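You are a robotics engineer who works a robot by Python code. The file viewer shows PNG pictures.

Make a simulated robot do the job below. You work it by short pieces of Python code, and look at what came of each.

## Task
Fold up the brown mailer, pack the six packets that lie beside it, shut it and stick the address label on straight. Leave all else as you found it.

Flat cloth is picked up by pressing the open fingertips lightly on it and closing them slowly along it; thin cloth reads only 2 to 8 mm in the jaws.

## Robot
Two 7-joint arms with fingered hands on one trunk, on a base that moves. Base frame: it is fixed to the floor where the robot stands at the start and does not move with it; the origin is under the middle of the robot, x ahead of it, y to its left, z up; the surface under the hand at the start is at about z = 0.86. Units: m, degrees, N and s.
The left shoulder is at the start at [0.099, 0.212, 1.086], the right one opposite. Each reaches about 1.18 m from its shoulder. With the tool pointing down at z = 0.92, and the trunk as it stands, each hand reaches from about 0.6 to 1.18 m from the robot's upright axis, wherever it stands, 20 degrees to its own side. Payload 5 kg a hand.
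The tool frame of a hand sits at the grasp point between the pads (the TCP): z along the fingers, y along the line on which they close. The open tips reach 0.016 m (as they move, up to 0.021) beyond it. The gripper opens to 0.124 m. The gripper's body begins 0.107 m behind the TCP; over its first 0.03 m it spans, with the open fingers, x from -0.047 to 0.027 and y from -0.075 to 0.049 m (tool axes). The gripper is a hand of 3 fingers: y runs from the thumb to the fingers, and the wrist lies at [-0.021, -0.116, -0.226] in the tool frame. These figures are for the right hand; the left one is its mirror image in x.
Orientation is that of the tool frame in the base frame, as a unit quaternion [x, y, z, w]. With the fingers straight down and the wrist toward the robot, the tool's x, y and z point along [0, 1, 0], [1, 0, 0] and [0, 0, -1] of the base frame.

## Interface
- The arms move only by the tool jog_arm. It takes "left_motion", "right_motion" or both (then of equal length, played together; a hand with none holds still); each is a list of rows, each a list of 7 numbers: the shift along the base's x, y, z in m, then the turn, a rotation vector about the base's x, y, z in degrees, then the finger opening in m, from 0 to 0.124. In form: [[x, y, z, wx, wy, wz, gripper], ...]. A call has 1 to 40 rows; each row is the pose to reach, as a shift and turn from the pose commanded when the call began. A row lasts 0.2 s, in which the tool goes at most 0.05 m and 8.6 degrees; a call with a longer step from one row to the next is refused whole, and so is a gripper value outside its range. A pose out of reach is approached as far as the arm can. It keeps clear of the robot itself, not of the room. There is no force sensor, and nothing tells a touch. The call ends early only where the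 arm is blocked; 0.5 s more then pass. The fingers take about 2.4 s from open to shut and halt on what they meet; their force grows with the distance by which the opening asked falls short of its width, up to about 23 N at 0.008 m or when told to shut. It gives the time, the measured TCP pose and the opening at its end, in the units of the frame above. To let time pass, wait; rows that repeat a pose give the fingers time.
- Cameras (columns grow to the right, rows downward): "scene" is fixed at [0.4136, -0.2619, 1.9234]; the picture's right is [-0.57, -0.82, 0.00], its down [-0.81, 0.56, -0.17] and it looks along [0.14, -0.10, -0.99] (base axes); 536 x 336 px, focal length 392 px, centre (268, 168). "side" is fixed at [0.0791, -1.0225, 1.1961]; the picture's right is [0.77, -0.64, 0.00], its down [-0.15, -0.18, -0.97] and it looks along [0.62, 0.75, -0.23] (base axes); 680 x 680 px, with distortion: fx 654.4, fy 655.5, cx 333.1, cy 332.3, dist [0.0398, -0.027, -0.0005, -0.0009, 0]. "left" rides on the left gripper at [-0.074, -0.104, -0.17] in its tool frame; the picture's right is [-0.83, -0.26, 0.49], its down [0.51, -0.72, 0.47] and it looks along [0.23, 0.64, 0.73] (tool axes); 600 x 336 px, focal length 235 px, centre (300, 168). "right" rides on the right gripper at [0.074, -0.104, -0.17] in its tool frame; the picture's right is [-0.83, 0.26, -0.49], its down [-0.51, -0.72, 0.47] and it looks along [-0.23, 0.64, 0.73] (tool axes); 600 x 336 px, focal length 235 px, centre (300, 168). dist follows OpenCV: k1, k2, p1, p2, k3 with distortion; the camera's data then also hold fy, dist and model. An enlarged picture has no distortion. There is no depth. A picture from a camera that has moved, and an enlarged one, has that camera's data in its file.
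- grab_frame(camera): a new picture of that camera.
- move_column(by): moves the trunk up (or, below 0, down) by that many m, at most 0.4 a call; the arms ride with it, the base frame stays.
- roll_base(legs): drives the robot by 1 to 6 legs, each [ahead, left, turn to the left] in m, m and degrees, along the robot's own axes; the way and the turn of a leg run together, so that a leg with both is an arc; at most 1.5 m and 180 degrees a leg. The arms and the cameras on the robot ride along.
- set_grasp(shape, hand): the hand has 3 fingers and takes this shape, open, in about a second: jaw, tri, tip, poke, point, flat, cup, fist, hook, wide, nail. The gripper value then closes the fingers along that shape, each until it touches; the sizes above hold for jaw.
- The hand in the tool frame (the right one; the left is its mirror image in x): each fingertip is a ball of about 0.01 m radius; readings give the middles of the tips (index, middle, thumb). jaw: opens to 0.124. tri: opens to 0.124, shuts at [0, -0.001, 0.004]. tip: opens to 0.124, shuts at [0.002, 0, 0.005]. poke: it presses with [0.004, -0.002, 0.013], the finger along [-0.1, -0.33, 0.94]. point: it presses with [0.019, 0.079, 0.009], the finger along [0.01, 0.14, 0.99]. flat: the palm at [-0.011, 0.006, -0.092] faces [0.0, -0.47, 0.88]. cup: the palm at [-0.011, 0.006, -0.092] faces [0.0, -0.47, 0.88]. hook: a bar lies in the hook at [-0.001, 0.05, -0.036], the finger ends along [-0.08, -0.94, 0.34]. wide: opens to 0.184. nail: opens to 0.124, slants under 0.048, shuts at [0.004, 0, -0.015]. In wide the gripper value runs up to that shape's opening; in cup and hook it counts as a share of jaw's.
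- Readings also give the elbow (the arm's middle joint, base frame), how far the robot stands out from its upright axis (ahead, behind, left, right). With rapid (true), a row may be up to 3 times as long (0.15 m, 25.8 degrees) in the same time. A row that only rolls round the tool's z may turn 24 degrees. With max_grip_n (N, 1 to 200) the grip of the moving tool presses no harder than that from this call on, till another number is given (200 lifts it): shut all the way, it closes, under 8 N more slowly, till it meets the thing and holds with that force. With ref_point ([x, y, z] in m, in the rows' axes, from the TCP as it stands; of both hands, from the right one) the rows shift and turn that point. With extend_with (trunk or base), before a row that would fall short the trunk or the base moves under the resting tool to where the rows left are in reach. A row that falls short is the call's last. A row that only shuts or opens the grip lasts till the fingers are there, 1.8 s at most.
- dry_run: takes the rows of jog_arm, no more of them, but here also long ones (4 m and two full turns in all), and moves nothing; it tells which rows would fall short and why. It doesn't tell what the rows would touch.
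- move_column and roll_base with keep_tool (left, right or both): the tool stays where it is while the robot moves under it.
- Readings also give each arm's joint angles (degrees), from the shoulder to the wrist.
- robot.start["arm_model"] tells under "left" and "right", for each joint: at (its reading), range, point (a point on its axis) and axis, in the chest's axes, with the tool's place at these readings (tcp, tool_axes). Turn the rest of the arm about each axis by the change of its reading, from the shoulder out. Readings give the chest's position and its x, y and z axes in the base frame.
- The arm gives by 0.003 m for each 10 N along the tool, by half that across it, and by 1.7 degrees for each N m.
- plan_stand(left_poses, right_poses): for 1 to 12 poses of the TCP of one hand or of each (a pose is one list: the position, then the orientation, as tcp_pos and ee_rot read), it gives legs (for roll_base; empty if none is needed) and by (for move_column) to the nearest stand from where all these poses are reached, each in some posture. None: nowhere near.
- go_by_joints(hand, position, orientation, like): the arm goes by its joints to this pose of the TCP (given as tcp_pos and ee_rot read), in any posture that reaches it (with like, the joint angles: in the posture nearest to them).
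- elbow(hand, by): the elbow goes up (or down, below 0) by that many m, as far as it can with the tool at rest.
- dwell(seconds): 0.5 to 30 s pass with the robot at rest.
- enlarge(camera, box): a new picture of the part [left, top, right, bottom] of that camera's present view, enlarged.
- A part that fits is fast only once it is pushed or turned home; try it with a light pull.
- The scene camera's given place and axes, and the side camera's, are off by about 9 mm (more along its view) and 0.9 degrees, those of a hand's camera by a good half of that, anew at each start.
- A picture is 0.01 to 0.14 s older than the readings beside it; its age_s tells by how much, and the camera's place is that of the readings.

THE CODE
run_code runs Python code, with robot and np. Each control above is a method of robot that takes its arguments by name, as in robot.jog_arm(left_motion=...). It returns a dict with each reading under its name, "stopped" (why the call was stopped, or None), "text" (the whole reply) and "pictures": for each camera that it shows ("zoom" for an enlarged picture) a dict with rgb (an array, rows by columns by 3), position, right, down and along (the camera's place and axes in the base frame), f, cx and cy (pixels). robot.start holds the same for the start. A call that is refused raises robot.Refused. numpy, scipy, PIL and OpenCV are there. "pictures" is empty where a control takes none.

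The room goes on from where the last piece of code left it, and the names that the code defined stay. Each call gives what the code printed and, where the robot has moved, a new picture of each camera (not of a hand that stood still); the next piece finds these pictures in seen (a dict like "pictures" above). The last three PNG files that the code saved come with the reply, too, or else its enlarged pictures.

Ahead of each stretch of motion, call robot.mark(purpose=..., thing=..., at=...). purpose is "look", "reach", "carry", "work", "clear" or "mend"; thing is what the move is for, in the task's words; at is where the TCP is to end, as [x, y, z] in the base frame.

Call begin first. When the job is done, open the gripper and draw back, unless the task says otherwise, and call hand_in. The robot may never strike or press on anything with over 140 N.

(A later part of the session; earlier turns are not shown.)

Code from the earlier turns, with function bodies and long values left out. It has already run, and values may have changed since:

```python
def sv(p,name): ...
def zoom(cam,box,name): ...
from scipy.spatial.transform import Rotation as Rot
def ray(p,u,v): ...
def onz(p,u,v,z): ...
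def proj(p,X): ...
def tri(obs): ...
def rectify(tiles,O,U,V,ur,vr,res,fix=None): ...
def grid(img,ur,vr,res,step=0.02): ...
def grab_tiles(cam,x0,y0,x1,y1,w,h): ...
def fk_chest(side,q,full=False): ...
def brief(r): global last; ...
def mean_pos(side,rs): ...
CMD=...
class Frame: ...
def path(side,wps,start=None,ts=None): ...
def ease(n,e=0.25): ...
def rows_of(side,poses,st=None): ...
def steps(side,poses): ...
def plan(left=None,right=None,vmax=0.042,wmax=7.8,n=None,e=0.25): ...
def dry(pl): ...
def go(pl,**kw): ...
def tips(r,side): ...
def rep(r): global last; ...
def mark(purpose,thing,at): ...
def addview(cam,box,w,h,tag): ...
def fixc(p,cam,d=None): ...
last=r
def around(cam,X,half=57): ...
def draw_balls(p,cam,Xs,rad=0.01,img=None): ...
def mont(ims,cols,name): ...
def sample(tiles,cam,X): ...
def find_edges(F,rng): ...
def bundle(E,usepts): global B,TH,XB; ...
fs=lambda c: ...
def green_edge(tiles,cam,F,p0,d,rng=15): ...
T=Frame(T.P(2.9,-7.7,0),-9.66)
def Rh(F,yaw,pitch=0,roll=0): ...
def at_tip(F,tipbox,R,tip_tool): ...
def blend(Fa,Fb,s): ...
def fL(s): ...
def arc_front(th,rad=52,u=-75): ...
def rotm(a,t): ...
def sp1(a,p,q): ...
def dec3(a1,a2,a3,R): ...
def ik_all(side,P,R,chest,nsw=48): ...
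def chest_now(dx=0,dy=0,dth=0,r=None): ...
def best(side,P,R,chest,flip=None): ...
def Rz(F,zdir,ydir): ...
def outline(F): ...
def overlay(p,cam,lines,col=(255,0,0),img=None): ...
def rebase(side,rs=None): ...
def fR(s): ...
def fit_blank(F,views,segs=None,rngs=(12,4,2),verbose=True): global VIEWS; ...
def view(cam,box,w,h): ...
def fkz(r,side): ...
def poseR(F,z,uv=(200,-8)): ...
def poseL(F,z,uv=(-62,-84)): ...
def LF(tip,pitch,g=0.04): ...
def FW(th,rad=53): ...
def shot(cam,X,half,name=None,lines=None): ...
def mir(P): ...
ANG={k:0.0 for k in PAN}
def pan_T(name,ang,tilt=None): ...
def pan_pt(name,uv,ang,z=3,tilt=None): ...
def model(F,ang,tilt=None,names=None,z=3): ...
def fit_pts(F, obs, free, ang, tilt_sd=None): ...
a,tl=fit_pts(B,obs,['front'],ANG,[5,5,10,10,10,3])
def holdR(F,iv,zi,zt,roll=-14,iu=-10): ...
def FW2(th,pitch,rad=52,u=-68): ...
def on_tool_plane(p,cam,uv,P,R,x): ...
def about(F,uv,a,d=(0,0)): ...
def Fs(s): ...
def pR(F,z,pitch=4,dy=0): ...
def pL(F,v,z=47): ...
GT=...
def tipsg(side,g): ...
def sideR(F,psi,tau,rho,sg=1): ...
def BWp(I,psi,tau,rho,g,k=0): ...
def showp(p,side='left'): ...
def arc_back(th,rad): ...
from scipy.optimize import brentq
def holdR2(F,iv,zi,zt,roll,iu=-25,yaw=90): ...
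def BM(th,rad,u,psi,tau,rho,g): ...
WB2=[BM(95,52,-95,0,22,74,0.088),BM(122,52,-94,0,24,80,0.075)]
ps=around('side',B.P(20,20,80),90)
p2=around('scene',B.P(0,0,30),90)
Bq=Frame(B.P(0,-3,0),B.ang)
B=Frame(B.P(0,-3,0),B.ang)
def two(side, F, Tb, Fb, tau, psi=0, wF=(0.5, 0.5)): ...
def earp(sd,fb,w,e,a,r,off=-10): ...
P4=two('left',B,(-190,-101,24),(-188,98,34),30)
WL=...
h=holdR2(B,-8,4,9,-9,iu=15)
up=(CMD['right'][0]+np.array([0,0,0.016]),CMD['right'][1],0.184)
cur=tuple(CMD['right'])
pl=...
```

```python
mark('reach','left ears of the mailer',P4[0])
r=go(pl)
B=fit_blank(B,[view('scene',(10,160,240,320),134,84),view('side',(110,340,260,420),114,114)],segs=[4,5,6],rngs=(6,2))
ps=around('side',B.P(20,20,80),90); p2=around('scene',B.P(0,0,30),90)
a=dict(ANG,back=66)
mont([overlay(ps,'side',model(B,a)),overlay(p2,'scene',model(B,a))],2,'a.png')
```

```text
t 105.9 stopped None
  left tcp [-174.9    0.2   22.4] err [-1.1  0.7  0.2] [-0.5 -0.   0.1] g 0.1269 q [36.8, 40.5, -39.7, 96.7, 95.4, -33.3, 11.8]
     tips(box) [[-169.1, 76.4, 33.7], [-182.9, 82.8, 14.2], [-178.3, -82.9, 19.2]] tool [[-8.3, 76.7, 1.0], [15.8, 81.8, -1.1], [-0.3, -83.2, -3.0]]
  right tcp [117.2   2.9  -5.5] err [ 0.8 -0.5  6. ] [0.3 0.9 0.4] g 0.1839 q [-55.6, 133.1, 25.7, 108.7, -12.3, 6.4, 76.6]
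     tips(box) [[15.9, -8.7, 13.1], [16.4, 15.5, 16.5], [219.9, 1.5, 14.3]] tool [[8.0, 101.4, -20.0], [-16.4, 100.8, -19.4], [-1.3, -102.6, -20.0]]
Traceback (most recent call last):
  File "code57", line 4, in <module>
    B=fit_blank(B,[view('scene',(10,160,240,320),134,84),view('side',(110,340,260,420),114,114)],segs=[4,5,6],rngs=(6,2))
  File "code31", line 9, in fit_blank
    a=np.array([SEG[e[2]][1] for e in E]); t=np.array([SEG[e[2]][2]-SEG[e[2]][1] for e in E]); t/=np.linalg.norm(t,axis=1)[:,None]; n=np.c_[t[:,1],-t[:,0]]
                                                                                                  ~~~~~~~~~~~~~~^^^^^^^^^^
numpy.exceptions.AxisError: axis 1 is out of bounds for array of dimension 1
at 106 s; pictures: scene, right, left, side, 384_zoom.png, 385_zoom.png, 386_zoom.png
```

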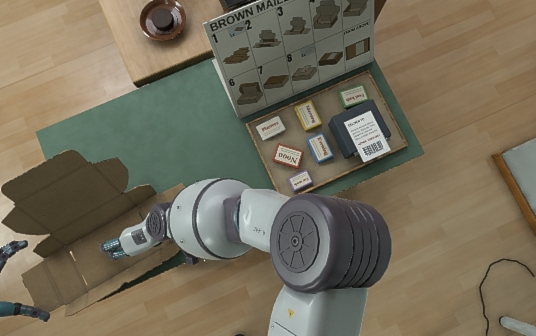

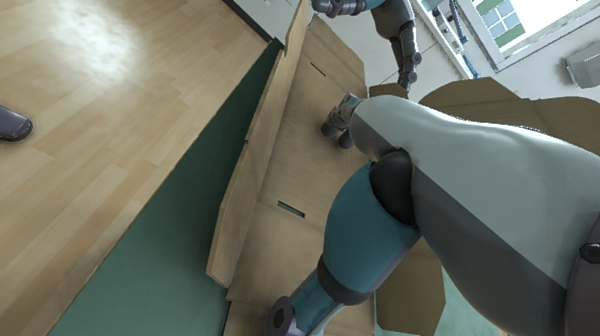

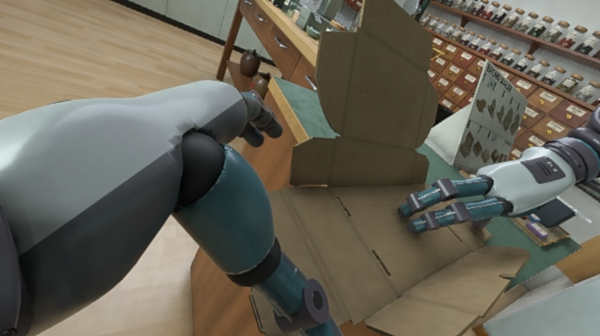

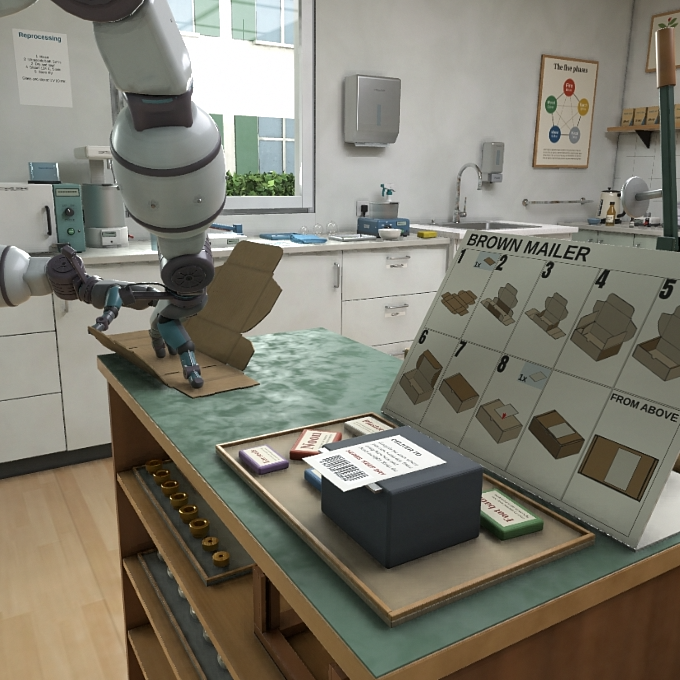

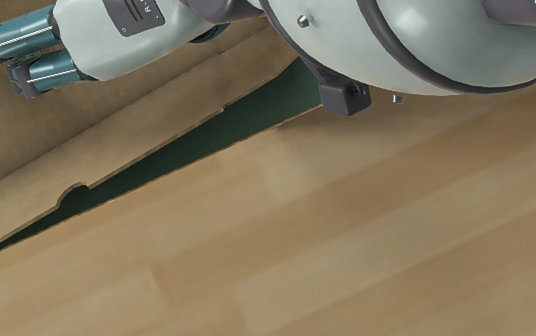

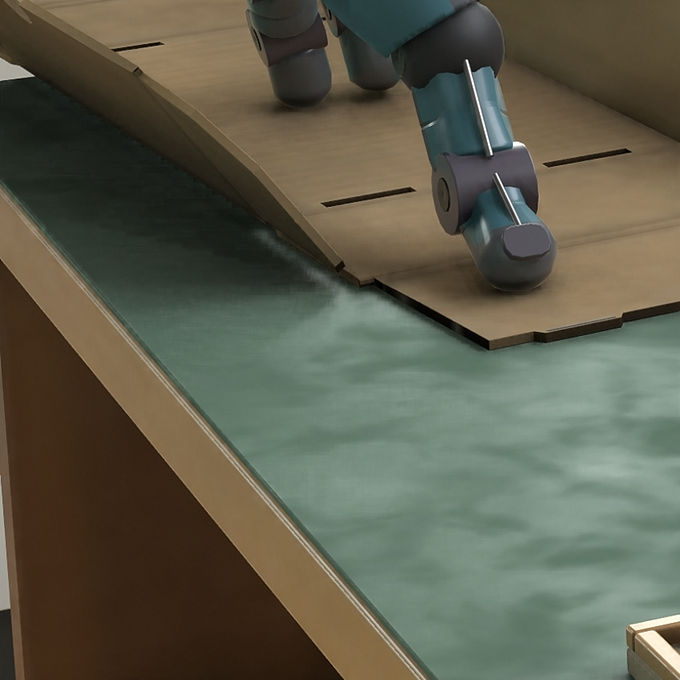

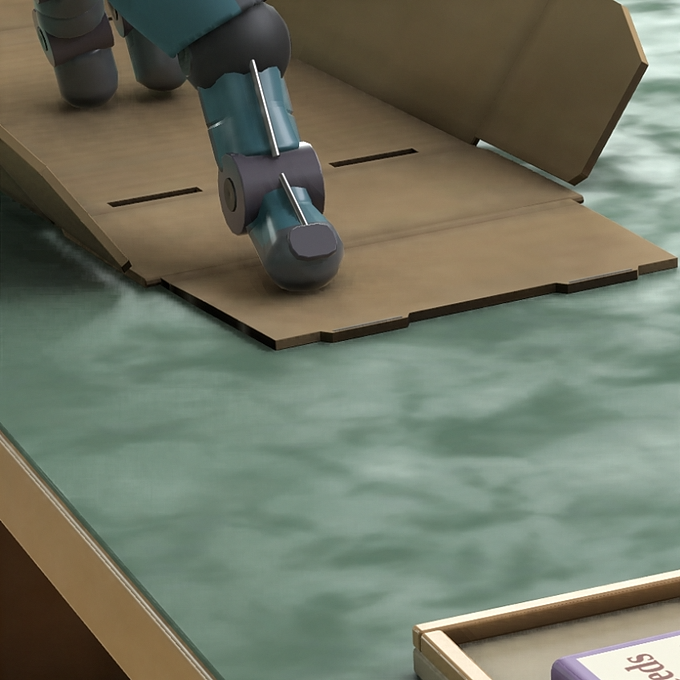

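```python
r=robot.dwell(seconds=0.8) if False else None
pL_=robot.enlarge(camera='left',box=[220,100,560,336])['pictures']['zoom']; 
p2=robot.enlarge(camera='scene',box=[0,200,170,336])['pictures']['zoom']
ps=around('side',B.P(20,20,80),100)
sv(ps,'a.png'); mont([np.asarray(pL_['rgb']).astype(np.uint8),np.asarray(p2['rgb']).astype(np.uint8)],1,'b.png')
```

```text
at 106 s; pictures: a.png, b.png
```

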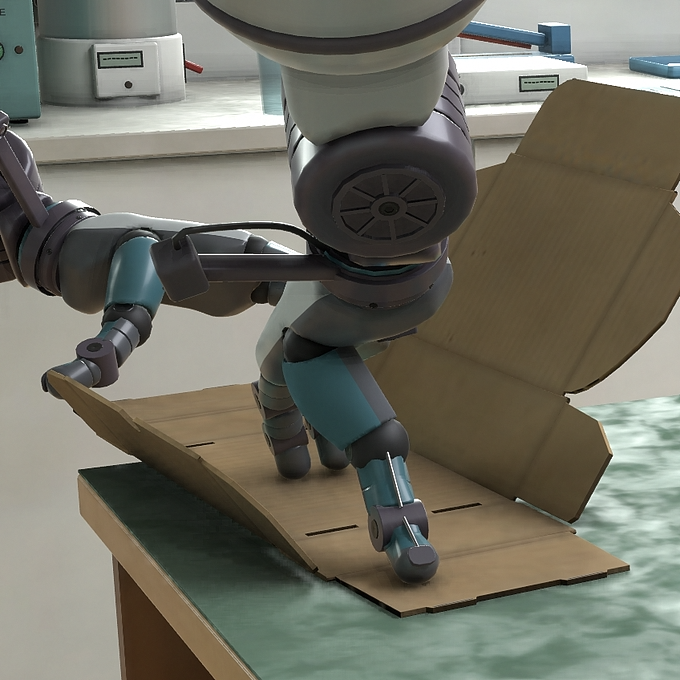

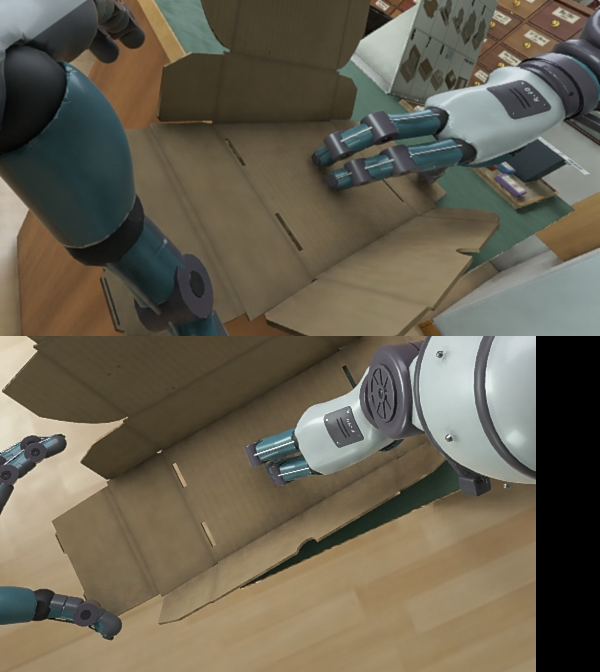

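```python
def refit(F,obs,free,ang):
    a,tl=fit_pts(F,obs,free,ang,[100,100,0.01,0.01,0.01,50]); F2=Frame(F.P(tl[0],tl[1],0),F.ang+tl[5])
    print('at T',T.inv(F2.o).round(1),round(F2.ang-T.ang,2)); return F2,a
obs=[('scene',p2,'base',(-102.7,49),3,(175,464-336)),('scene',p2,'base',(-102.7,21.5),3,(185,486-336)),('scene',p2,'base',(-102.7,-21.5),3,(204,522-336)),('scene',p2,'base',(-102.7,-49),3,(214,546-336)),
     ('scene',p2,'inL',(-241,61.2),3,(53,522-336)),('scene',p2,'front',(0,-120),3,(305,541-336)),('scene',p2,'front',(-106,-130.7),3,(215,598-336)),
     ('side',ps,'inR',(241,-61.2),3,(400,611)),('side',ps,'inR',(241,61.2),3,(629,566)),('side',ps,'base',(102.7,-49),3,(305,535)),('side',ps,'base',(102.7,49),3,(481,504)),
     ('side',ps,'back',(106,130.7),3,(566,396)),('side',ps,'lid',(-98.3,261.5),3,(510,155)),('side',ps,'front',(106,-130.7),3,(199,457)),('side',ps,'tuck',(-72,318.3),3,(570,80))]
B,ANG=refit(B,obs,['front','back','lid'],dict(ANG,back=55))
mont([overlay(ps,'side',model(B,ANG)),overlay(p2,'scene',model(B,ANG))],2,'a.png')
print([B.inv(T.P(0,v,0)).round(0) for v in (0,100,230)],B.inv(tips(last,'right')).round(0))
```

```text
{'front': 55.2, 'back': 56.4, 'lid': -1.6} tilt [15.2  4.2 -0.  -0.  -0.   9.1] res [-0.3  0.   1.   0.8 -0.4  0.7  1.1 -0.2 -1.4 -0.8  2.6 -1.4 -3.   3.9  0.2  1.5  0.7  0.3  0.7  0.6 -0.8  0.5 -0.2  1.4 -0.8 -2.1  1.  -0.5  2.5 -1.3]
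at T [ 89.  111.3   0. ] 6.15
[array([-100., -101.,    0.]), array([-90.,  -2.,   0.]), array([-76., 128.,   0.])] [[ -1. -13.  13.]
 [  3.  11.  16.]
 [202. -35.  14.]]
at 106 s; pictures: a.png
```

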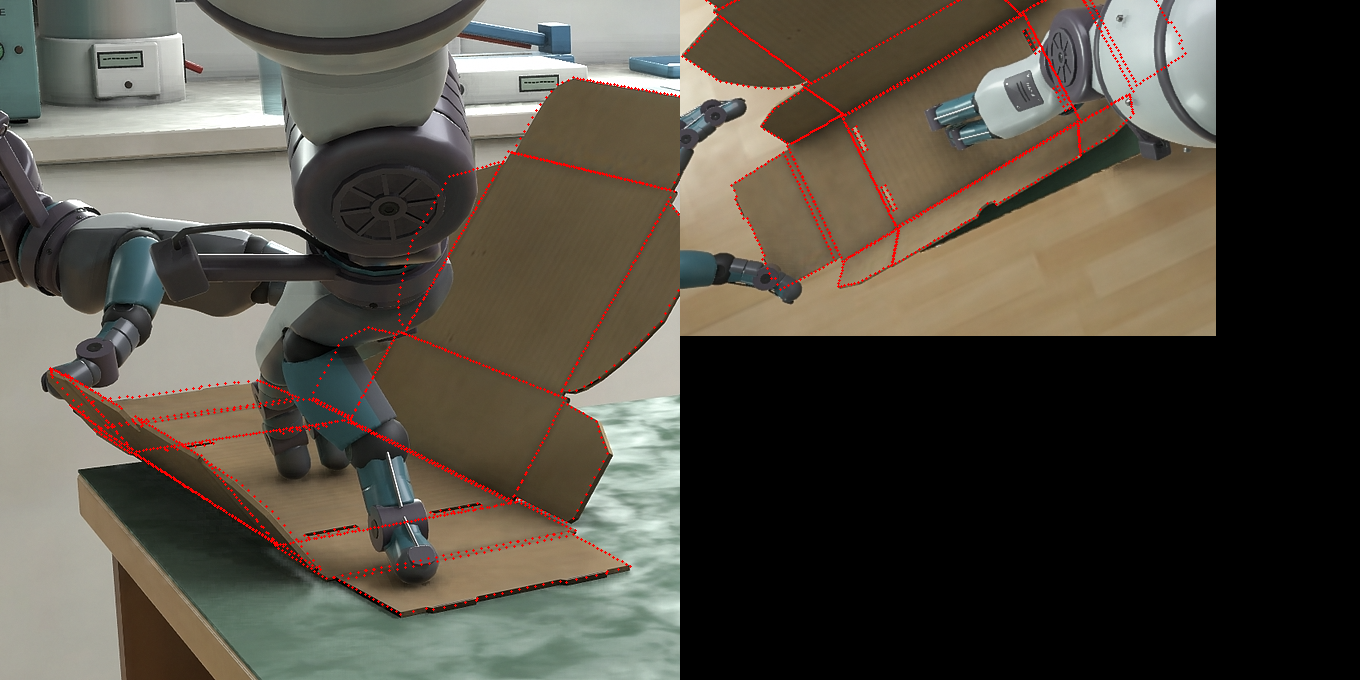

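```python
g_=robot.grab_frame(camera='left'); print([k for k in g_.keys()])
d_=robot.dry_run(left_motion=[[0,0,0,0,0,0,CMD['left'][2]]]); print(d_.keys()); print(d_['text'])
import re
def tips_now(side):
    d_=robot.dry_run(**{side+'_motion':[[0,0,0,0,0,0,float(CMD[side][2])]]}); return np.array(eval(re.search(r'\(base frame\): (\[\[.*?\]\])',d_['text']).group(1)))
t_=tips_now('left'); print((CMD['left'][1].inv().apply(t_-CMD['left'][0])*1000).round(0),CMD['left'][2],B.inv(t_).round(0))
def earpose(side,F,e,wf,wb,a=45,r=32,tau=30):
    sd='L' if side=='left' else 'R'
    return two(side,F,earp(sd,'f',wf,e,a,r),earp(sd,'b',wb,e,a,r),tau)
for e in (0,30,60,90,120,145,165): p=earpose('left',B,e,56,56-e/18); showp(p); print('   g',round(p[2],3))
c=chest_now()
for nme,p in (('R ears0',earpose('right',B,0,90,90)),('R ears90',earpose('right',B,90,90,90)),('R ears160',earpose('right',B,160,90,90)),('R straddle',two('right',B,(85,-78,45),(85,78,42),22))):
    print(nme,'flip',best('right',p[0],p[1],c,True),'| norm',best('right',p[0],p[1],c,False))
```

```text
['stopped', 'text', 'taken', 'pictures']
dict_keys(['stopped', 'text', 'every row is in reach', 'left fingertips at the last pose, as now bent (base frame)', 'pictures'])
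every row is in reach
left fingertips at the last pose, as now bent (base frame): [[0.744, 0.268, 0.902], [0.75, 0.279, 0.881], [0.554, 0.317, 0.883]]
[[  -8.   97.  -17.]
 [  17.   99.  -17.]
 [  -1. -100.  -17.]] 0.18008063796489007 [[-182.  121.   44.]
 [-193.  127.   23.]
 [-219.  -71.   25.]]
[[-145.0, 94.0, 33.0], [-157.0, 94.0, 11.0], [-151.0, -94.0, 22.0]] wrist [-347. -117.  110.]
   g 0.17
[[-145.0, 75.0, 46.0], [-156.0, 75.0, 24.0], [-151.0, -74.0, 35.0]] wrist [-358. -118.  129.]
   g 0.131
[[-132.0, 59.0, 58.0], [-145.0, 61.0, 37.0], [-138.0, -57.0, 47.0]] wrist [-348. -116.  141.]
   g 0.096
[[-111.0, 51.0, 65.0], [-124.0, 53.0, 44.0], [-118.0, -48.0, 53.0]] wrist [-328. -117.  146.]
   g 0.079
[[-87.0, 53.0, 65.0], [-100.0, 55.0, 45.0], [-93.0, -48.0, 53.0]] wrist [-304. -116.  146.]
   g 0.081
[[-70.0, 61.0, 59.0], [-82.0, 63.0, 38.0], [-76.0, -56.0, 48.0]] wrist [-286. -115.  142.]
   g 0.096
[[-60.0, 72.0, 51.0], [-71.0, 72.0, 29.0], [-66.0, -66.0, 41.0]] wrist [-274. -115.  136.]
   g 0.119
R ears0 flip  9 [-57, 137, 1, 103, -85, -55, -112] el [0.38, -0.31, 1.42] | norm 41 [72, 75, -97, 103, 36, 15, 98] el [0.17, -0.43, 1.25]
R ears90 flip  7 [-59, 140, 3, 106, -77, -58, -120] el [0.39, -0.29, 1.41] | norm 38 [73, 73, -100, 106, -115, -15, -112] el [0.18, -0.43, 1.24]
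R ears160 flip  6 [-60, 139, 9, 108, -77, -51, -121] el [0.39, -0.29, 1.4] | norm 36 [82, 69, -109, 108, -102, -14, -122] el [0.22, -0.42, 1.25]
R straddle flip  5 [-61, 142, 5, 105, -81, -60, -110] el [0.41, -0.28, 1.4] | norm 39 [74, 70, -101, 105, -123, -18, -96] el [0.2, -0.42, 1.23]
at 106 s; pictures: scene, left, side
```

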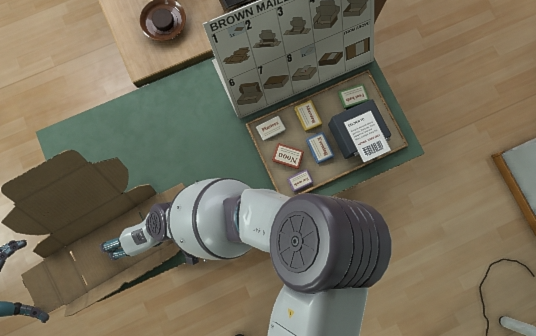

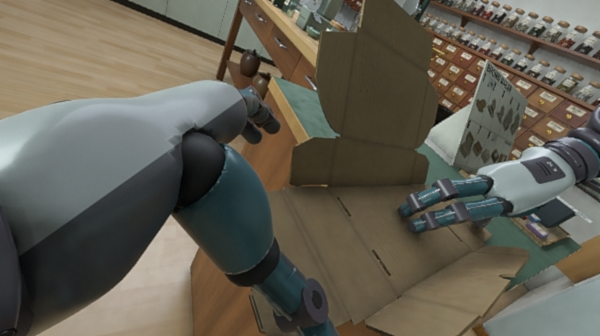

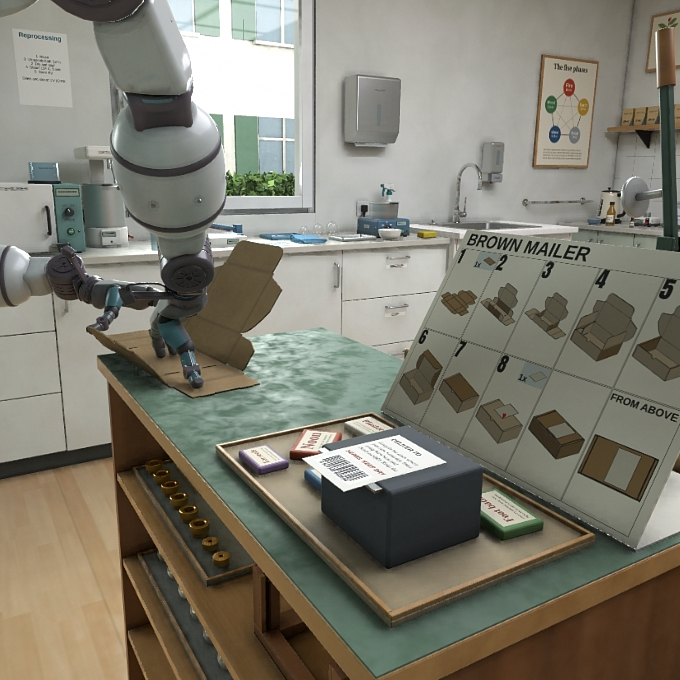

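```python
GT[0.18]=[(-8.5,98.5,-17),(16,99,-17),(0,-100.5,-17.5)]; GT[0.143]=[(-8.5,80,0),(16,81,-0.5),(0,-83,-3)]
GT.pop(0.184)
def gsteps(side,poses):
    G=[CMD[side][2]]+[p[2] for p in poses]; return np.abs(np.diff(G)).max()
def plan(left=None,right=None,vmax=0.042,wmax=7.8,n=None,e=0.25,gmax=0.009):
    fs={k:f for k,f in (('left',left),('right',right)) if f is not None}
    N=n or 2
    while True:
        out={k:[f(s) for s in ease(N,e)] for k,f in fs.items()}
        if all(steps(k,v)[0]<=vmax and steps(k,v)[1]<=wmax and gsteps(k,v)<=gmax for k,v in out.items()): return out
        N+=1
P1=two('left',B,(-186,-99,24),(-180,101,26),30)
W=[P1]+[earpose('left',B,e,56,56-e/18) for e in (0,25,50,75)]
pl=plan(left=path('left',W,ts=[4,7,11,15,18]),gmax=0.008,e=0.1)
mark('work','left ears of the mailer',earpose('left',B,165,56,47)[0])
r=go(pl); print(CMD['left'][2])
p2=robot.enlarge(camera='scene',box=[0,200,170,336])['pictures']['zoom']
sv(p2,'a.png')
```

```text
t 110.9 stopped None
  left tcp [-131.7    3.1   55.7] err [-0.2  1.5  0.7] [-0.3 -0.1  0.2] g 0.0834 q [32.5, 38.5, -39.0, 109.5, 58.8, -30.0, 49.9]
     tips(box) [[-123.6, 55.1, 62.2], [-134.8, 55.5, 42.0], [-130.0, -50.1, 50.6]] tool [[-7.8, 52.3, 4.6], [15.3, 51.8, 4.9], [1.6, -53.3, 3.3]]
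  right tcp [100.4 -14.7  -5.5] err [0.5 1.9 6. ] [0.4 1.1 0.7] g 0.1832 q [-55.6, 132.9, 25.8, 108.6, -12.4, 6.9, 76.5]
     tips(box) [[-0.7, -10.8, 12.1], [0.8, 12.8, 14.5], [202.4, -33.2, 13.5]] tool [[8.3, 100.7, -18.5], [-15.3, 102.7, -17.1], [-0.1, -103.5, -20.0]]
0.08496160227970252
at 111 s; pictures: scene, left, side, a.png
```

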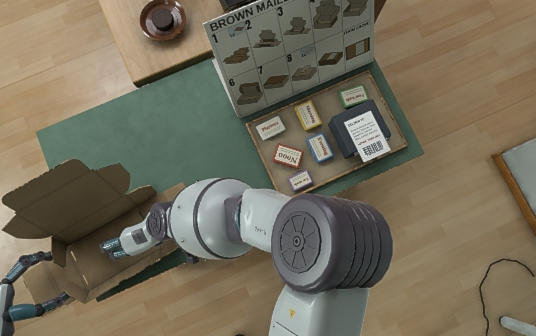

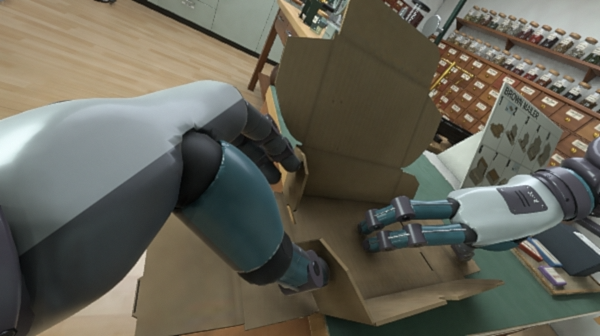

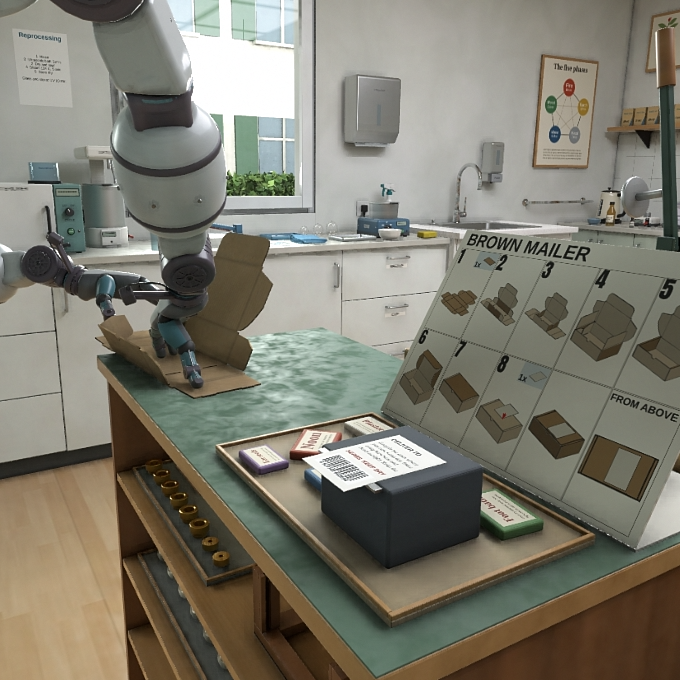

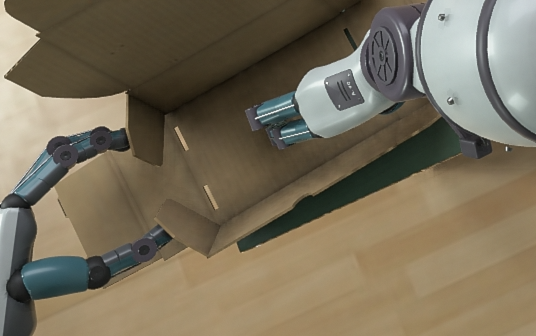

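```python
W=[earpose('left',B,e,wf,wb,a=44,r=30) for e,wf,wb in ((95,62,62),(118,61,60),(140,60,57))]
r=go(plan(left=path('left',W,ts=[3,6,9]),gmax=0.006,vmax=0.012,e=0.1)); print(CMD['left'][2])
p2=robot.enlarge(camera='scene',box=[0,200,170,336])['pictures']['zoom']; ps=around('side',B.P(-60,0,50),57)
mont([np.asarray(p2['rgb']).astype(np.uint8),np.asarray(ps['rgb']).astype(np.uint8)],2,'a.png')
```

```text
t 115.0 stopped None
  left tcp [-82.3   1.   50. ] err [ 0.3 -0.  -0.3] [-0.3 -0.1  0.2] g 0.0763 q [31.9, 32.5, -39.2, 109.2, 50.8, -32.8, 53.5]
     tips(box) [[-74.0, 47.6, 56.3], [-85.3, 50.7, 35.4], [-80.3, -44.9, 46.6]] tool [[-7.9, 46.8, 4.7], [16.0, 49.1, 5.4], [0.3, -46.0, 2.8]]
  right tcp [100.1 -14.6  -5.6] err [0.2 2.  5.9] [0.3 1.2 0.4] g 0.1838 q [-55.6, 132.8, 25.9, 108.6, -12.3, 6.9, 76.5]
     tips(box) [[-1.6, -11.5, 12.0], [2.7, 13.4, 15.0], [202.2, -33.7, 13.2]] tool [[9.6, 101.1, -18.6], [-15.8, 100.6, -17.6], [0.1, -103.7, -19.8]]
0.08095946469743412
at 115 s; pictures: scene, left, side, a.png
```

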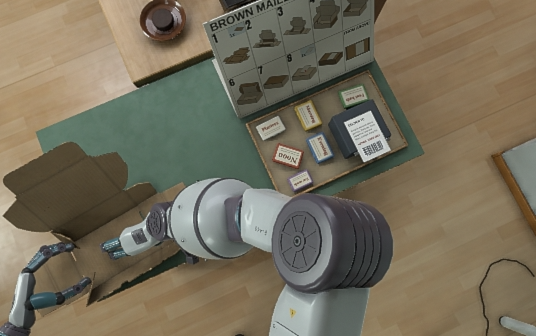

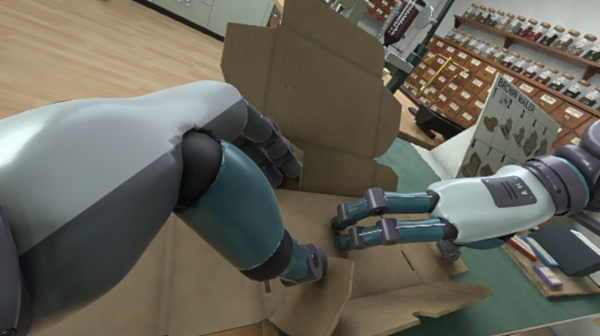

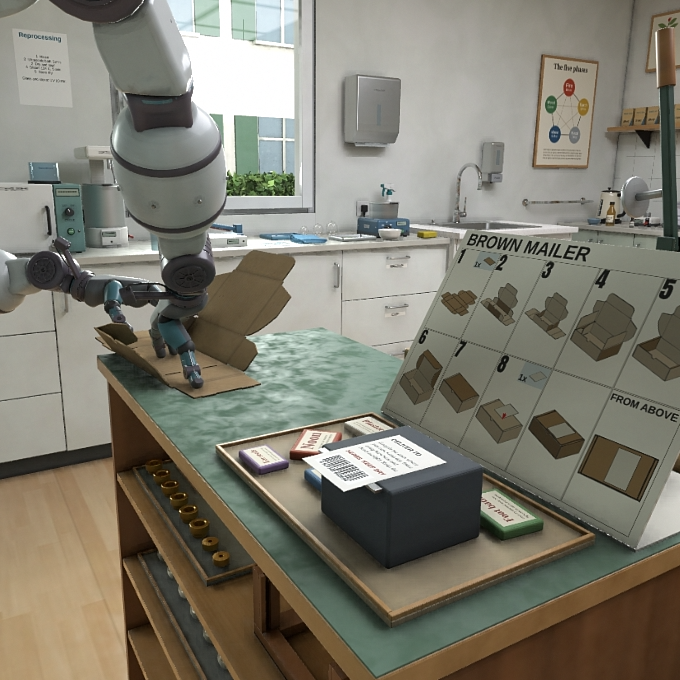

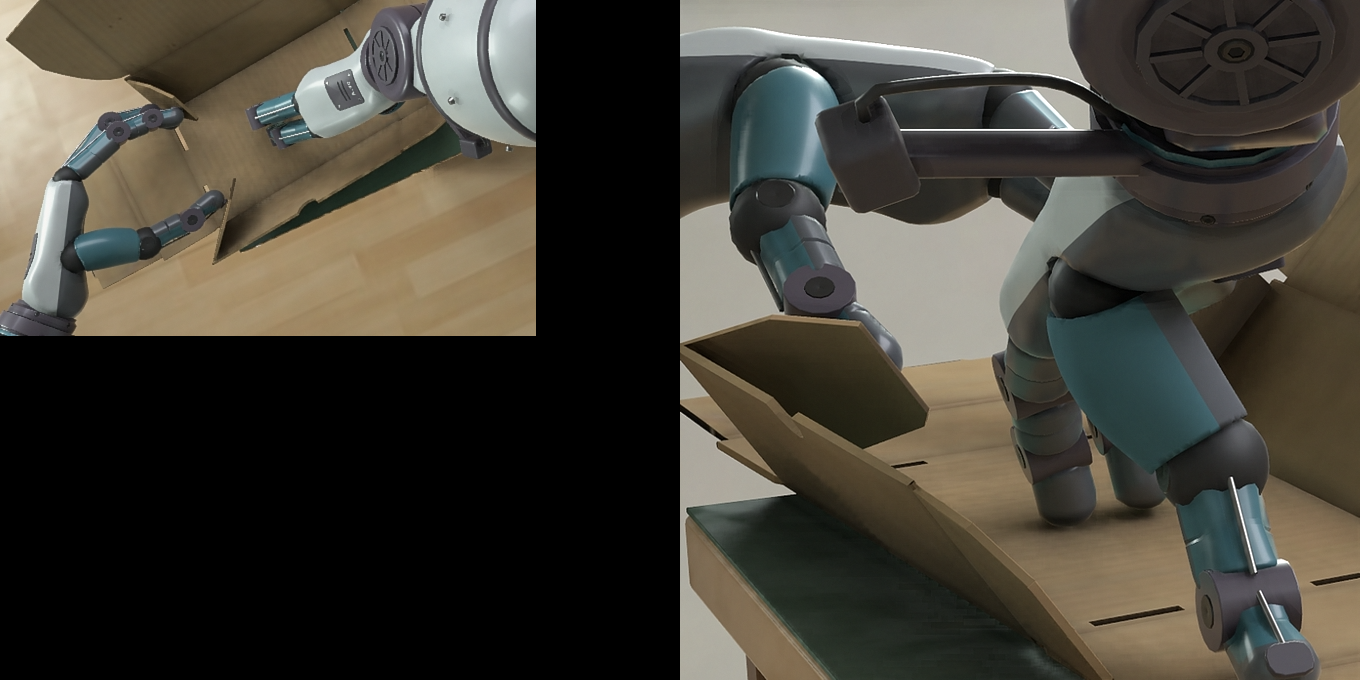

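```python
obs=[('scene',p2,'front',(-106,-130.7),3,(214,263)),('scene',p2,'feL',(-168.7,-74),1.5,(235,179)),('scene',p2,'back',(-106,130.7),3,(126,76)),('scene',p2,'beL',(-168.7,74),1.5,(195,120)),
     ('side',ps,'feL',(-168.7,-74),1.5,(248,410)),('side',ps,'feL',(-168.7,-112.3),1.5,(182,322)),('side',ps,'front',(106,-130.7),3,(235,481))]
a,_=fit_pts(B,obs,['front','back','feL','beL'],dict(ANG,feL=130,beL=130))
for e in (150,165): showp(earpose('left',B,e,49,42,a=44,r=27))
```

```text
{'front': 57.7, 'back': 43.4, 'feL': 136.5, 'beL': 130.9} tilt [] res [-3.7  1.1 -1.5  0.1 -1.5  1.8 -1.3 -1.2 -0.5  1.  -1.3  0.6 -1.3 -1. ]
[[-68.0, 65.0, 54.0], [-80.0, 66.0, 33.0], [-74.0, -61.0, 43.0]] wrist [-283. -115.  138.]
[[-61.0, 72.0, 47.0], [-72.0, 72.0, 25.0], [-66.0, -68.0, 37.0]] wrist [-275. -116.  131.]
at 115 s; pictures: none, as the robot has not moved
```

```python
W=[earpose('left',B,e,wf,wb,a=44,r=27) for e,wf,wb in ((152,56,43),(168,54,39))]
pl=plan(left=path('left',W),gmax=0.007,vmax=0.012,e=0.1); pl['left']+=[W[-1]]*2
r=go(pl); print(CMD['left'][2])
p2a=robot.enlarge(camera='scene',box=[0,200,170,336])['pictures']['zoom']
# draw out, straight back along the hand, staying between the ears' roots
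Wo=[two('left',B,(-92,-58,48),(-92,62,46),30),two('left',B,(-135,-70,56),(-135,74,54),28),two('left',B,(-160,-92,56),(-160,100,50),25)]
mark('clear','left ears of the mailer',Wo[-1][0])
r=go(plan(left=path('left',Wo,ts=[3,7,12]),gmax=0.008,e=0.1))
p2=robot.enlarge(camera='scene',box=[0,200,170,336])['pictures']['zoom']; ps=around('side',B.P(-40,0,50),70)
mont([np.asarray(x['rgb']).astype(np.uint8) for x in (p2a,p2)],2,'a.png'); sv(ps,'b.png')
```

```text
t 117.3 stopped None
  left tcp [-67.2   4.3  39.1] err [ 0.1 -0.3  1.1] [0.  0.  0.1] g 0.1278 q [31.7, 30.1, -39.4, 107.9, 48.3, -33.6, 54.6]
     tips(box) [[-59.4, 75.8, 46.4], [-71.8, 82.5, 26.4], [-66.9, -71.7, 37.9]] tool [[-8.9, 71.6, 4.1], [14.7, 77.9, 3.4], [-0.5, -76.1, -0.2]]
  right tcp [100.1 -14.7  -5.6] err [0.2 1.9 5.9] [0.5 1.  0.5] g 0.1838 q [-55.6, 132.9, 25.8, 108.6, -12.4, 6.8, 76.5]
     tips(box) [[-1.8, -10.6, 12.6], [2.1, 13.7, 15.6], [201.2, -33.2, 13.4]] tool [[8.3, 101.4, -19.3], [-16.5, 101.3, -18.2], [-0.2, -102.6, -19.8]]
0.12220660031010598
t 121.2 stopped None
  left tcp [-148.7    5.2   48.2] err [-1.5  0.  -0.9] [-0.3  0.2  0.2] g 0.1582 q [33.0, 40.4, -40.0, 106.7, 70.1, -26.6, 44.9]
     tips(box) [[-149.0, 90.2, 56.6], [-158.4, 90.6, 33.6], [-151.6, -81.1, 50.8]] tool [[-8.7, 84.9, -4.3], [16.1, 85.7, -3.0], [0.1, -86.3, -3.3]]
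  right tcp [ 99.9 -14.7  -5.5] err [0.  1.9 6. ] [0.5 1.  0.4] g 0.1838 q [-55.4, 132.9, 25.8, 108.8, -12.3, 6.6, 76.5]
     tips(box) [[-2.1, -11.4, 12.8], [1.9, 13.9, 15.7], [200.9, -33.4, 13.5]] tool [[9.2, 101.4, -19.5], [-16.5, 101.3, -18.2], [-0.2, -102.6, -19.8]]
at 121 s; pictures: scene, left, side, a.png, b.png
```

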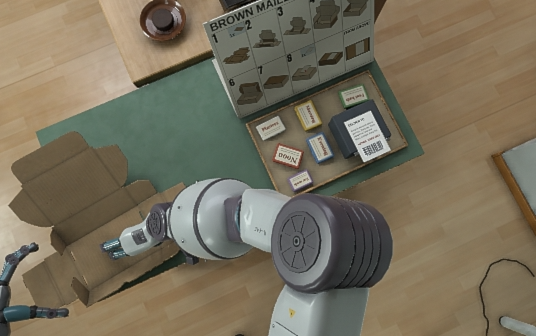

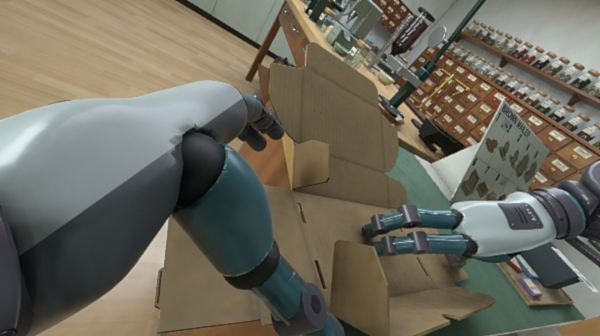

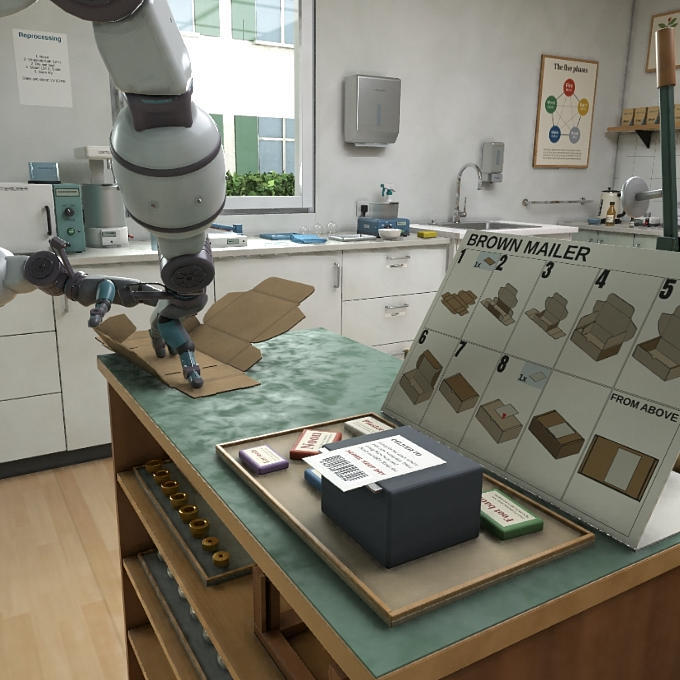

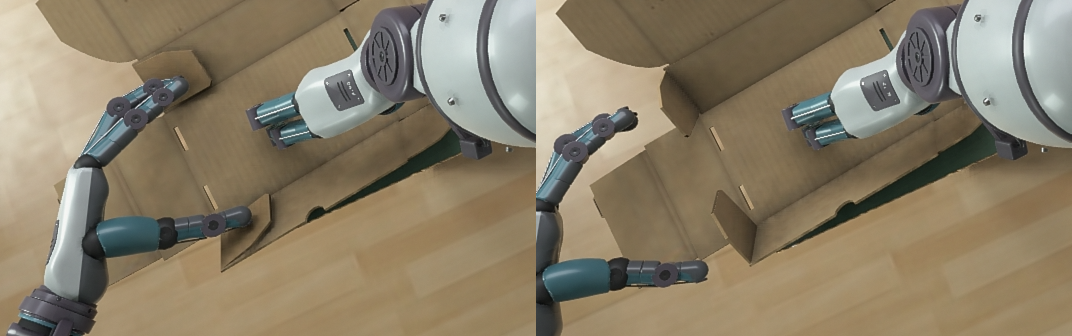

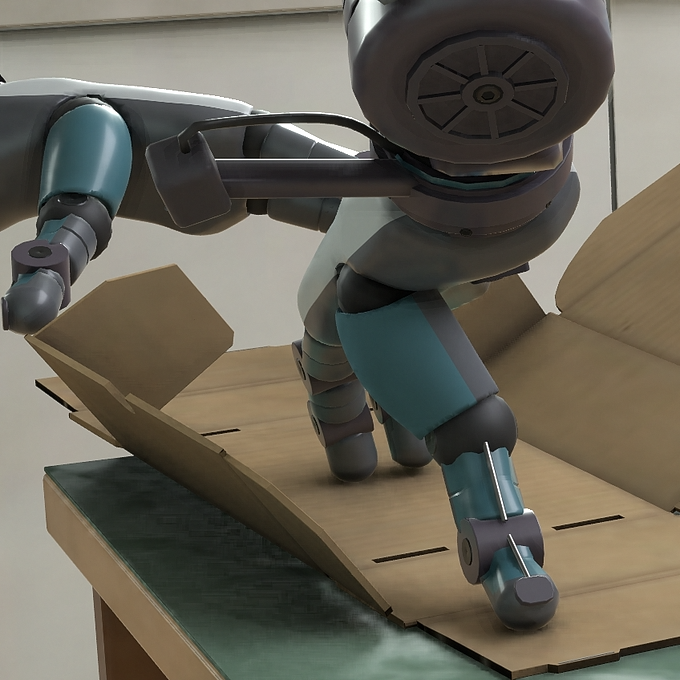

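```python
obs=[('scene',p2,'front',(-106,-130.7),3,(750-536,265)),('scene',p2,'feL',(-168.7,-74),1.5,(718-536,190)),('scene',p2,'back',(-106,130.7),3,(667-536,66)),('scene',p2,'beL',(-168.7,74),1.5,(689-536,137)),
     ('side',ps,'feL',(-168.7,-74),1.5,(233,335)),('side',ps,'feL',(-168.7,-112.3),1.5,(176,266)),('side',ps,'front',(106,-130.7),3,(226,452)),('side',ps,'back',(-106,130.7),3,(553,313))]
ANG,_=fit_pts(B,obs,['front','back','feL','beL'],dict(ANG,feL=80,beL=80,back=35))
Wg=[two('left',B,(-135,-101,22),(-133,105,4),28),two('left',B,(-118,-99,17),(-113,105,-2),28),two('left',B,(-97,-99,19),(-96,104,2),28),
    two('left',B,(-96,-93,32),(-91,96,20),26),two('left',B,(-96,-86,42),(-89,87,32),24),two('left',B,(-96,-80,46),(-88,80,38),22)]
for p in Wg: showp(p); print('  g',round(p[2],3))
pl=plan(left=path('left',Wg,ts=[4,6,8,11,14,17]),gmax=0.007,e=0.1); dry(pl)
```

```text
{'front': 55.5, 'back': 28.3, 'feL': 90.7, 'beL': 95.1} tilt [] res [-2.2  0.7  0.3  0.1 -3.7  3.5 -1.7 -2.9  0.  -0.6  0.  -0.5 -1.9 -1.8 -1.8  0. ]
[[-127.0, 104.0, 15.0], [-139.0, 102.0, -7.0], [-135.0, -99.0, 22.0]] wrist [-328. -104.  100.]
  g 0.184
[[-107.0, 105.0, 9.0], [-119.0, 103.0, -13.0], [-118.0, -98.0, 17.0]] wrist [-311. -100.   95.]
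  g 0.184
[[-90.0, 104.0, 13.0], [-102.0, 103.0, -9.0], [-97.0, -99.0, 19.0]] wrist [-290. -105.   98.]
  g 0.184
[[-85.0, 96.0, 31.0], [-97.0, 96.0, 9.0], [-96.0, -93.0, 32.0]] wrist [-297. -104.  107.]
  g 0.169
[[-84.0, 87.0, 43.0], [-94.0, 87.0, 21.0], [-96.0, -86.0, 42.0]] wrist [-306. -104.  113.]
  g 0.153
[[-83.0, 80.0, 49.0], [-93.0, 80.0, 27.0], [-96.0, -80.0, 46.0]] wrist [-313. -104.  111.]
  g 0.14
15 rows: every row is in reach
left fingertips at the last pose, as now bent (base frame): [[0.711, 0.182, 0.911], [0.711, 0.191, 0.888], [0.526, 0.204, 0.908]]
at 121 s; pictures: scene, side
```

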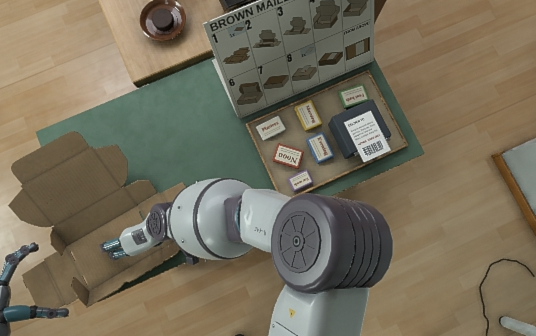

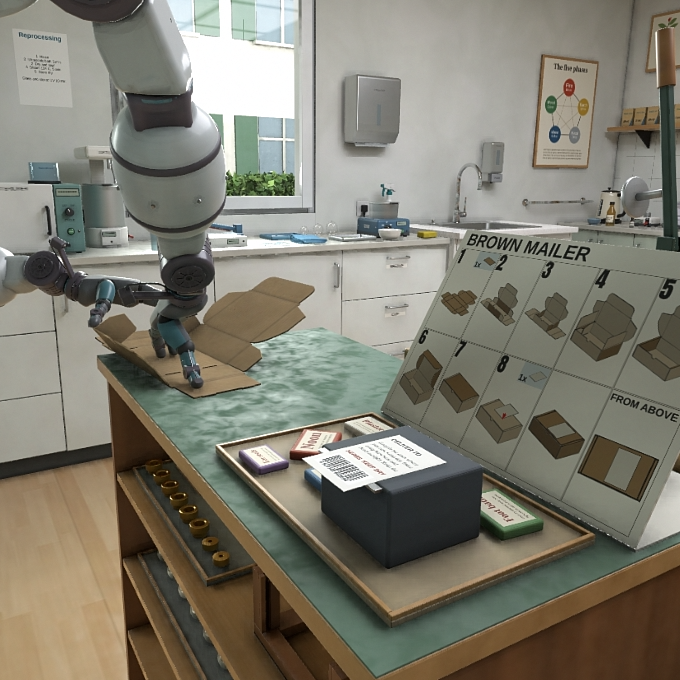

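```python
Wg=[two('left',B,(-140,-98,22),(-140,107,2),29),two('left',B,(-122,-96,16),(-122,108,-8),29),two('left',B,(-101,-96,17),(-103,107,-6),29),
    two('left',B,(-97,-93,29),(-95,99,13),27),two('left',B,(-96,-86,41),(-90,88,30),24),two('left',B,(-96,-81,46),(-88,80,38),22)]
pl=plan(left=path('left',Wg,ts=[4,6,8,11,14,17]),gmax=0.006,e=0.1)
mark('work','front and back walls of the mailer',Wg[-1][0])
r=go(pl); print(CMD['left'][2])
p2=robot.enlarge(camera='scene',box=[0,200,170,336])['pictures']['zoom']; ps=around('side',B.P(-20,0,50),70)
a=dict(ANG,front=88,back=88)
mont([overlay(p2,'scene',model(B,a)),overlay(ps,'side',model(B,a))],2,'a.png')
```

```text
t 125.7 stopped None
  left tcp [-91.    1.8  42.8] err [-0.6  1.1 -0.5] [-0.2 -0.2 -0. ] g 0.1683 q [34.3, 35.9, -43.3, 104.8, 70.6, -25.4, 44.2]
     tips(box) [[-93.7, 90.9, 51.9], [-102.2, 92.5, 29.2], [-101.8, -84.6, 47.7]] tool [[-8.1, 88.7, -10.2], [16.1, 90.5, -9.8], [0.1, -86.9, -7.6]]
  right tcp [ 99.6 -14.2  -4.7] err [-0.2  2.5  6.8] [0.4 1.1 0.3] g 0.1837 q [-55.5, 132.9, 25.8, 108.7, -12.2, 6.6, 76.6]
     tips(box) [[-2.3, -10.5, 13.6], [1.0, 13.1, 16.5], [200.7, -33.0, 14.3]] tool [[9.2, 101.4, -19.5], [-14.8, 101.8, -18.5], [-0.2, -102.6, -19.8]]
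0.14090502868986673
at 126 s; pictures: scene, left, side, a.png
```

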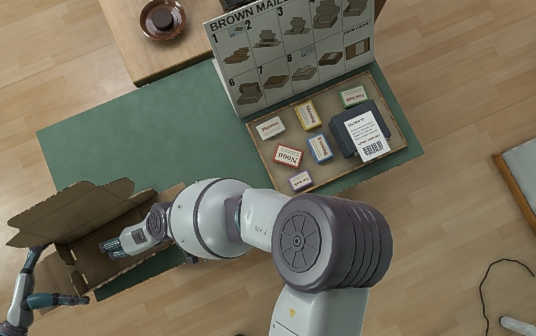

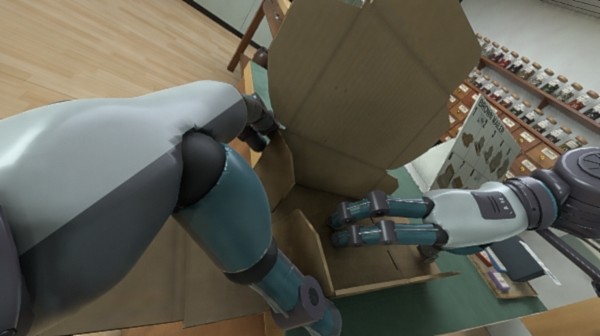

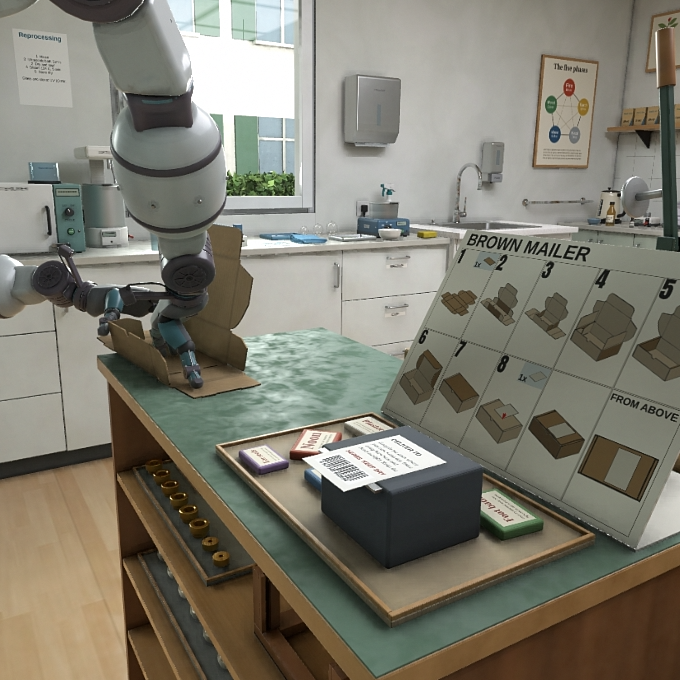

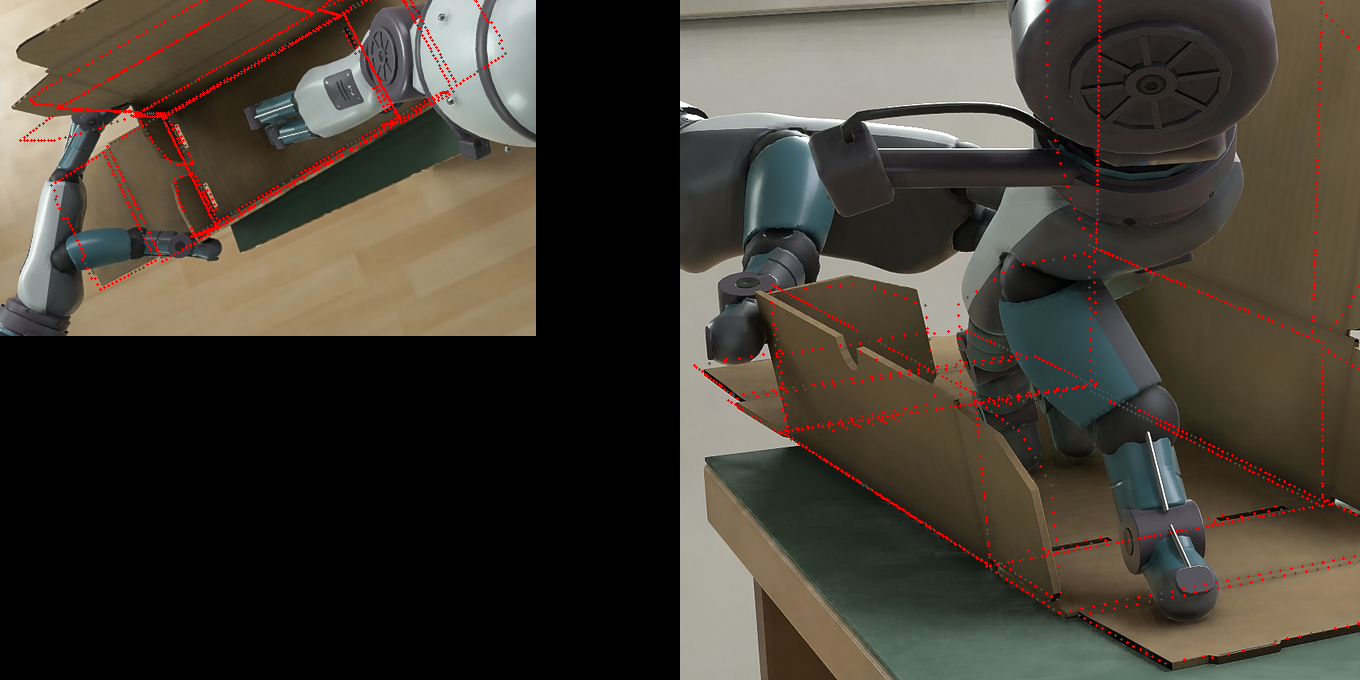

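```python
def tool_now(side):
    t_=tips_now(side); print((CMD[side][1].inv().apply(t_-CMD[side][0])*1000).round(0).tolist(),round(CMD[side][2],3),B.inv(t_).round(0).tolist())
tool_now('left')
p=(CMD['left'][0]+B.M@np.array([0.003,0,0]),CMD['left'][1],0.124)
r=go({'left':[(p[0],p[1],g) for g in (0.134,0.128,0.124,0.124,0.124)]},max_grip_n=14)
p2=robot.enlarge(camera='scene',box=[0,200,170,336])['pictures']['zoom']; ps=around('side',B.P(-20,0,50),70)
a=dict(ANG,front=90,back=90)
mont([overlay(p2,'scene',model(B,a)),overlay(ps,'side',model(B,a))],2,'a.png')
```

```text
[[-8.0, 76.0, -3.0], [16.0, 80.0, -3.0], [-0.0, -73.0, -1.0]] 0.141 [[-87.0, 77.0, 50.0], [-96.0, 81.0, 28.0], [-95.0, -73.0, 46.0]]
t 128.1 stopped None
  left tcp [-93.6   0.6  44.7] err [-6.3 -0.   1.4] [-0.1 -0.2  0.4] g 0.137 q [34.2, 35.8, -43.1, 104.9, 69.9, -25.4, 44.8]
     tips(box) [[-88.4, 76.7, 50.4], [-95.8, 77.6, 27.6], [-97.2, -73.9, 44.9]] tool [[-7.8, 76.1, -0.4], [16.1, 77.2, 1.1], [1.7, -74.6, -0.3]]
  right tcp [ 99.9 -14.6  -4.7] err [0.  2.  6.8] [0.4 1.1 0.2] g 0.1835 q [-55.5, 132.9, 25.7, 108.7, -12.2, 6.6, 76.7]
     tips(box) [[-3.5, -10.3, 12.7], [2.6, 14.1, 16.9], [200.8, -33.7, 14.3]] tool [[9.1, 102.9, -18.5], [-16.4, 100.7, -18.7], [-0.2, -102.6, -19.8]]
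at 128 s; pictures: scene, left, side, a.png
```

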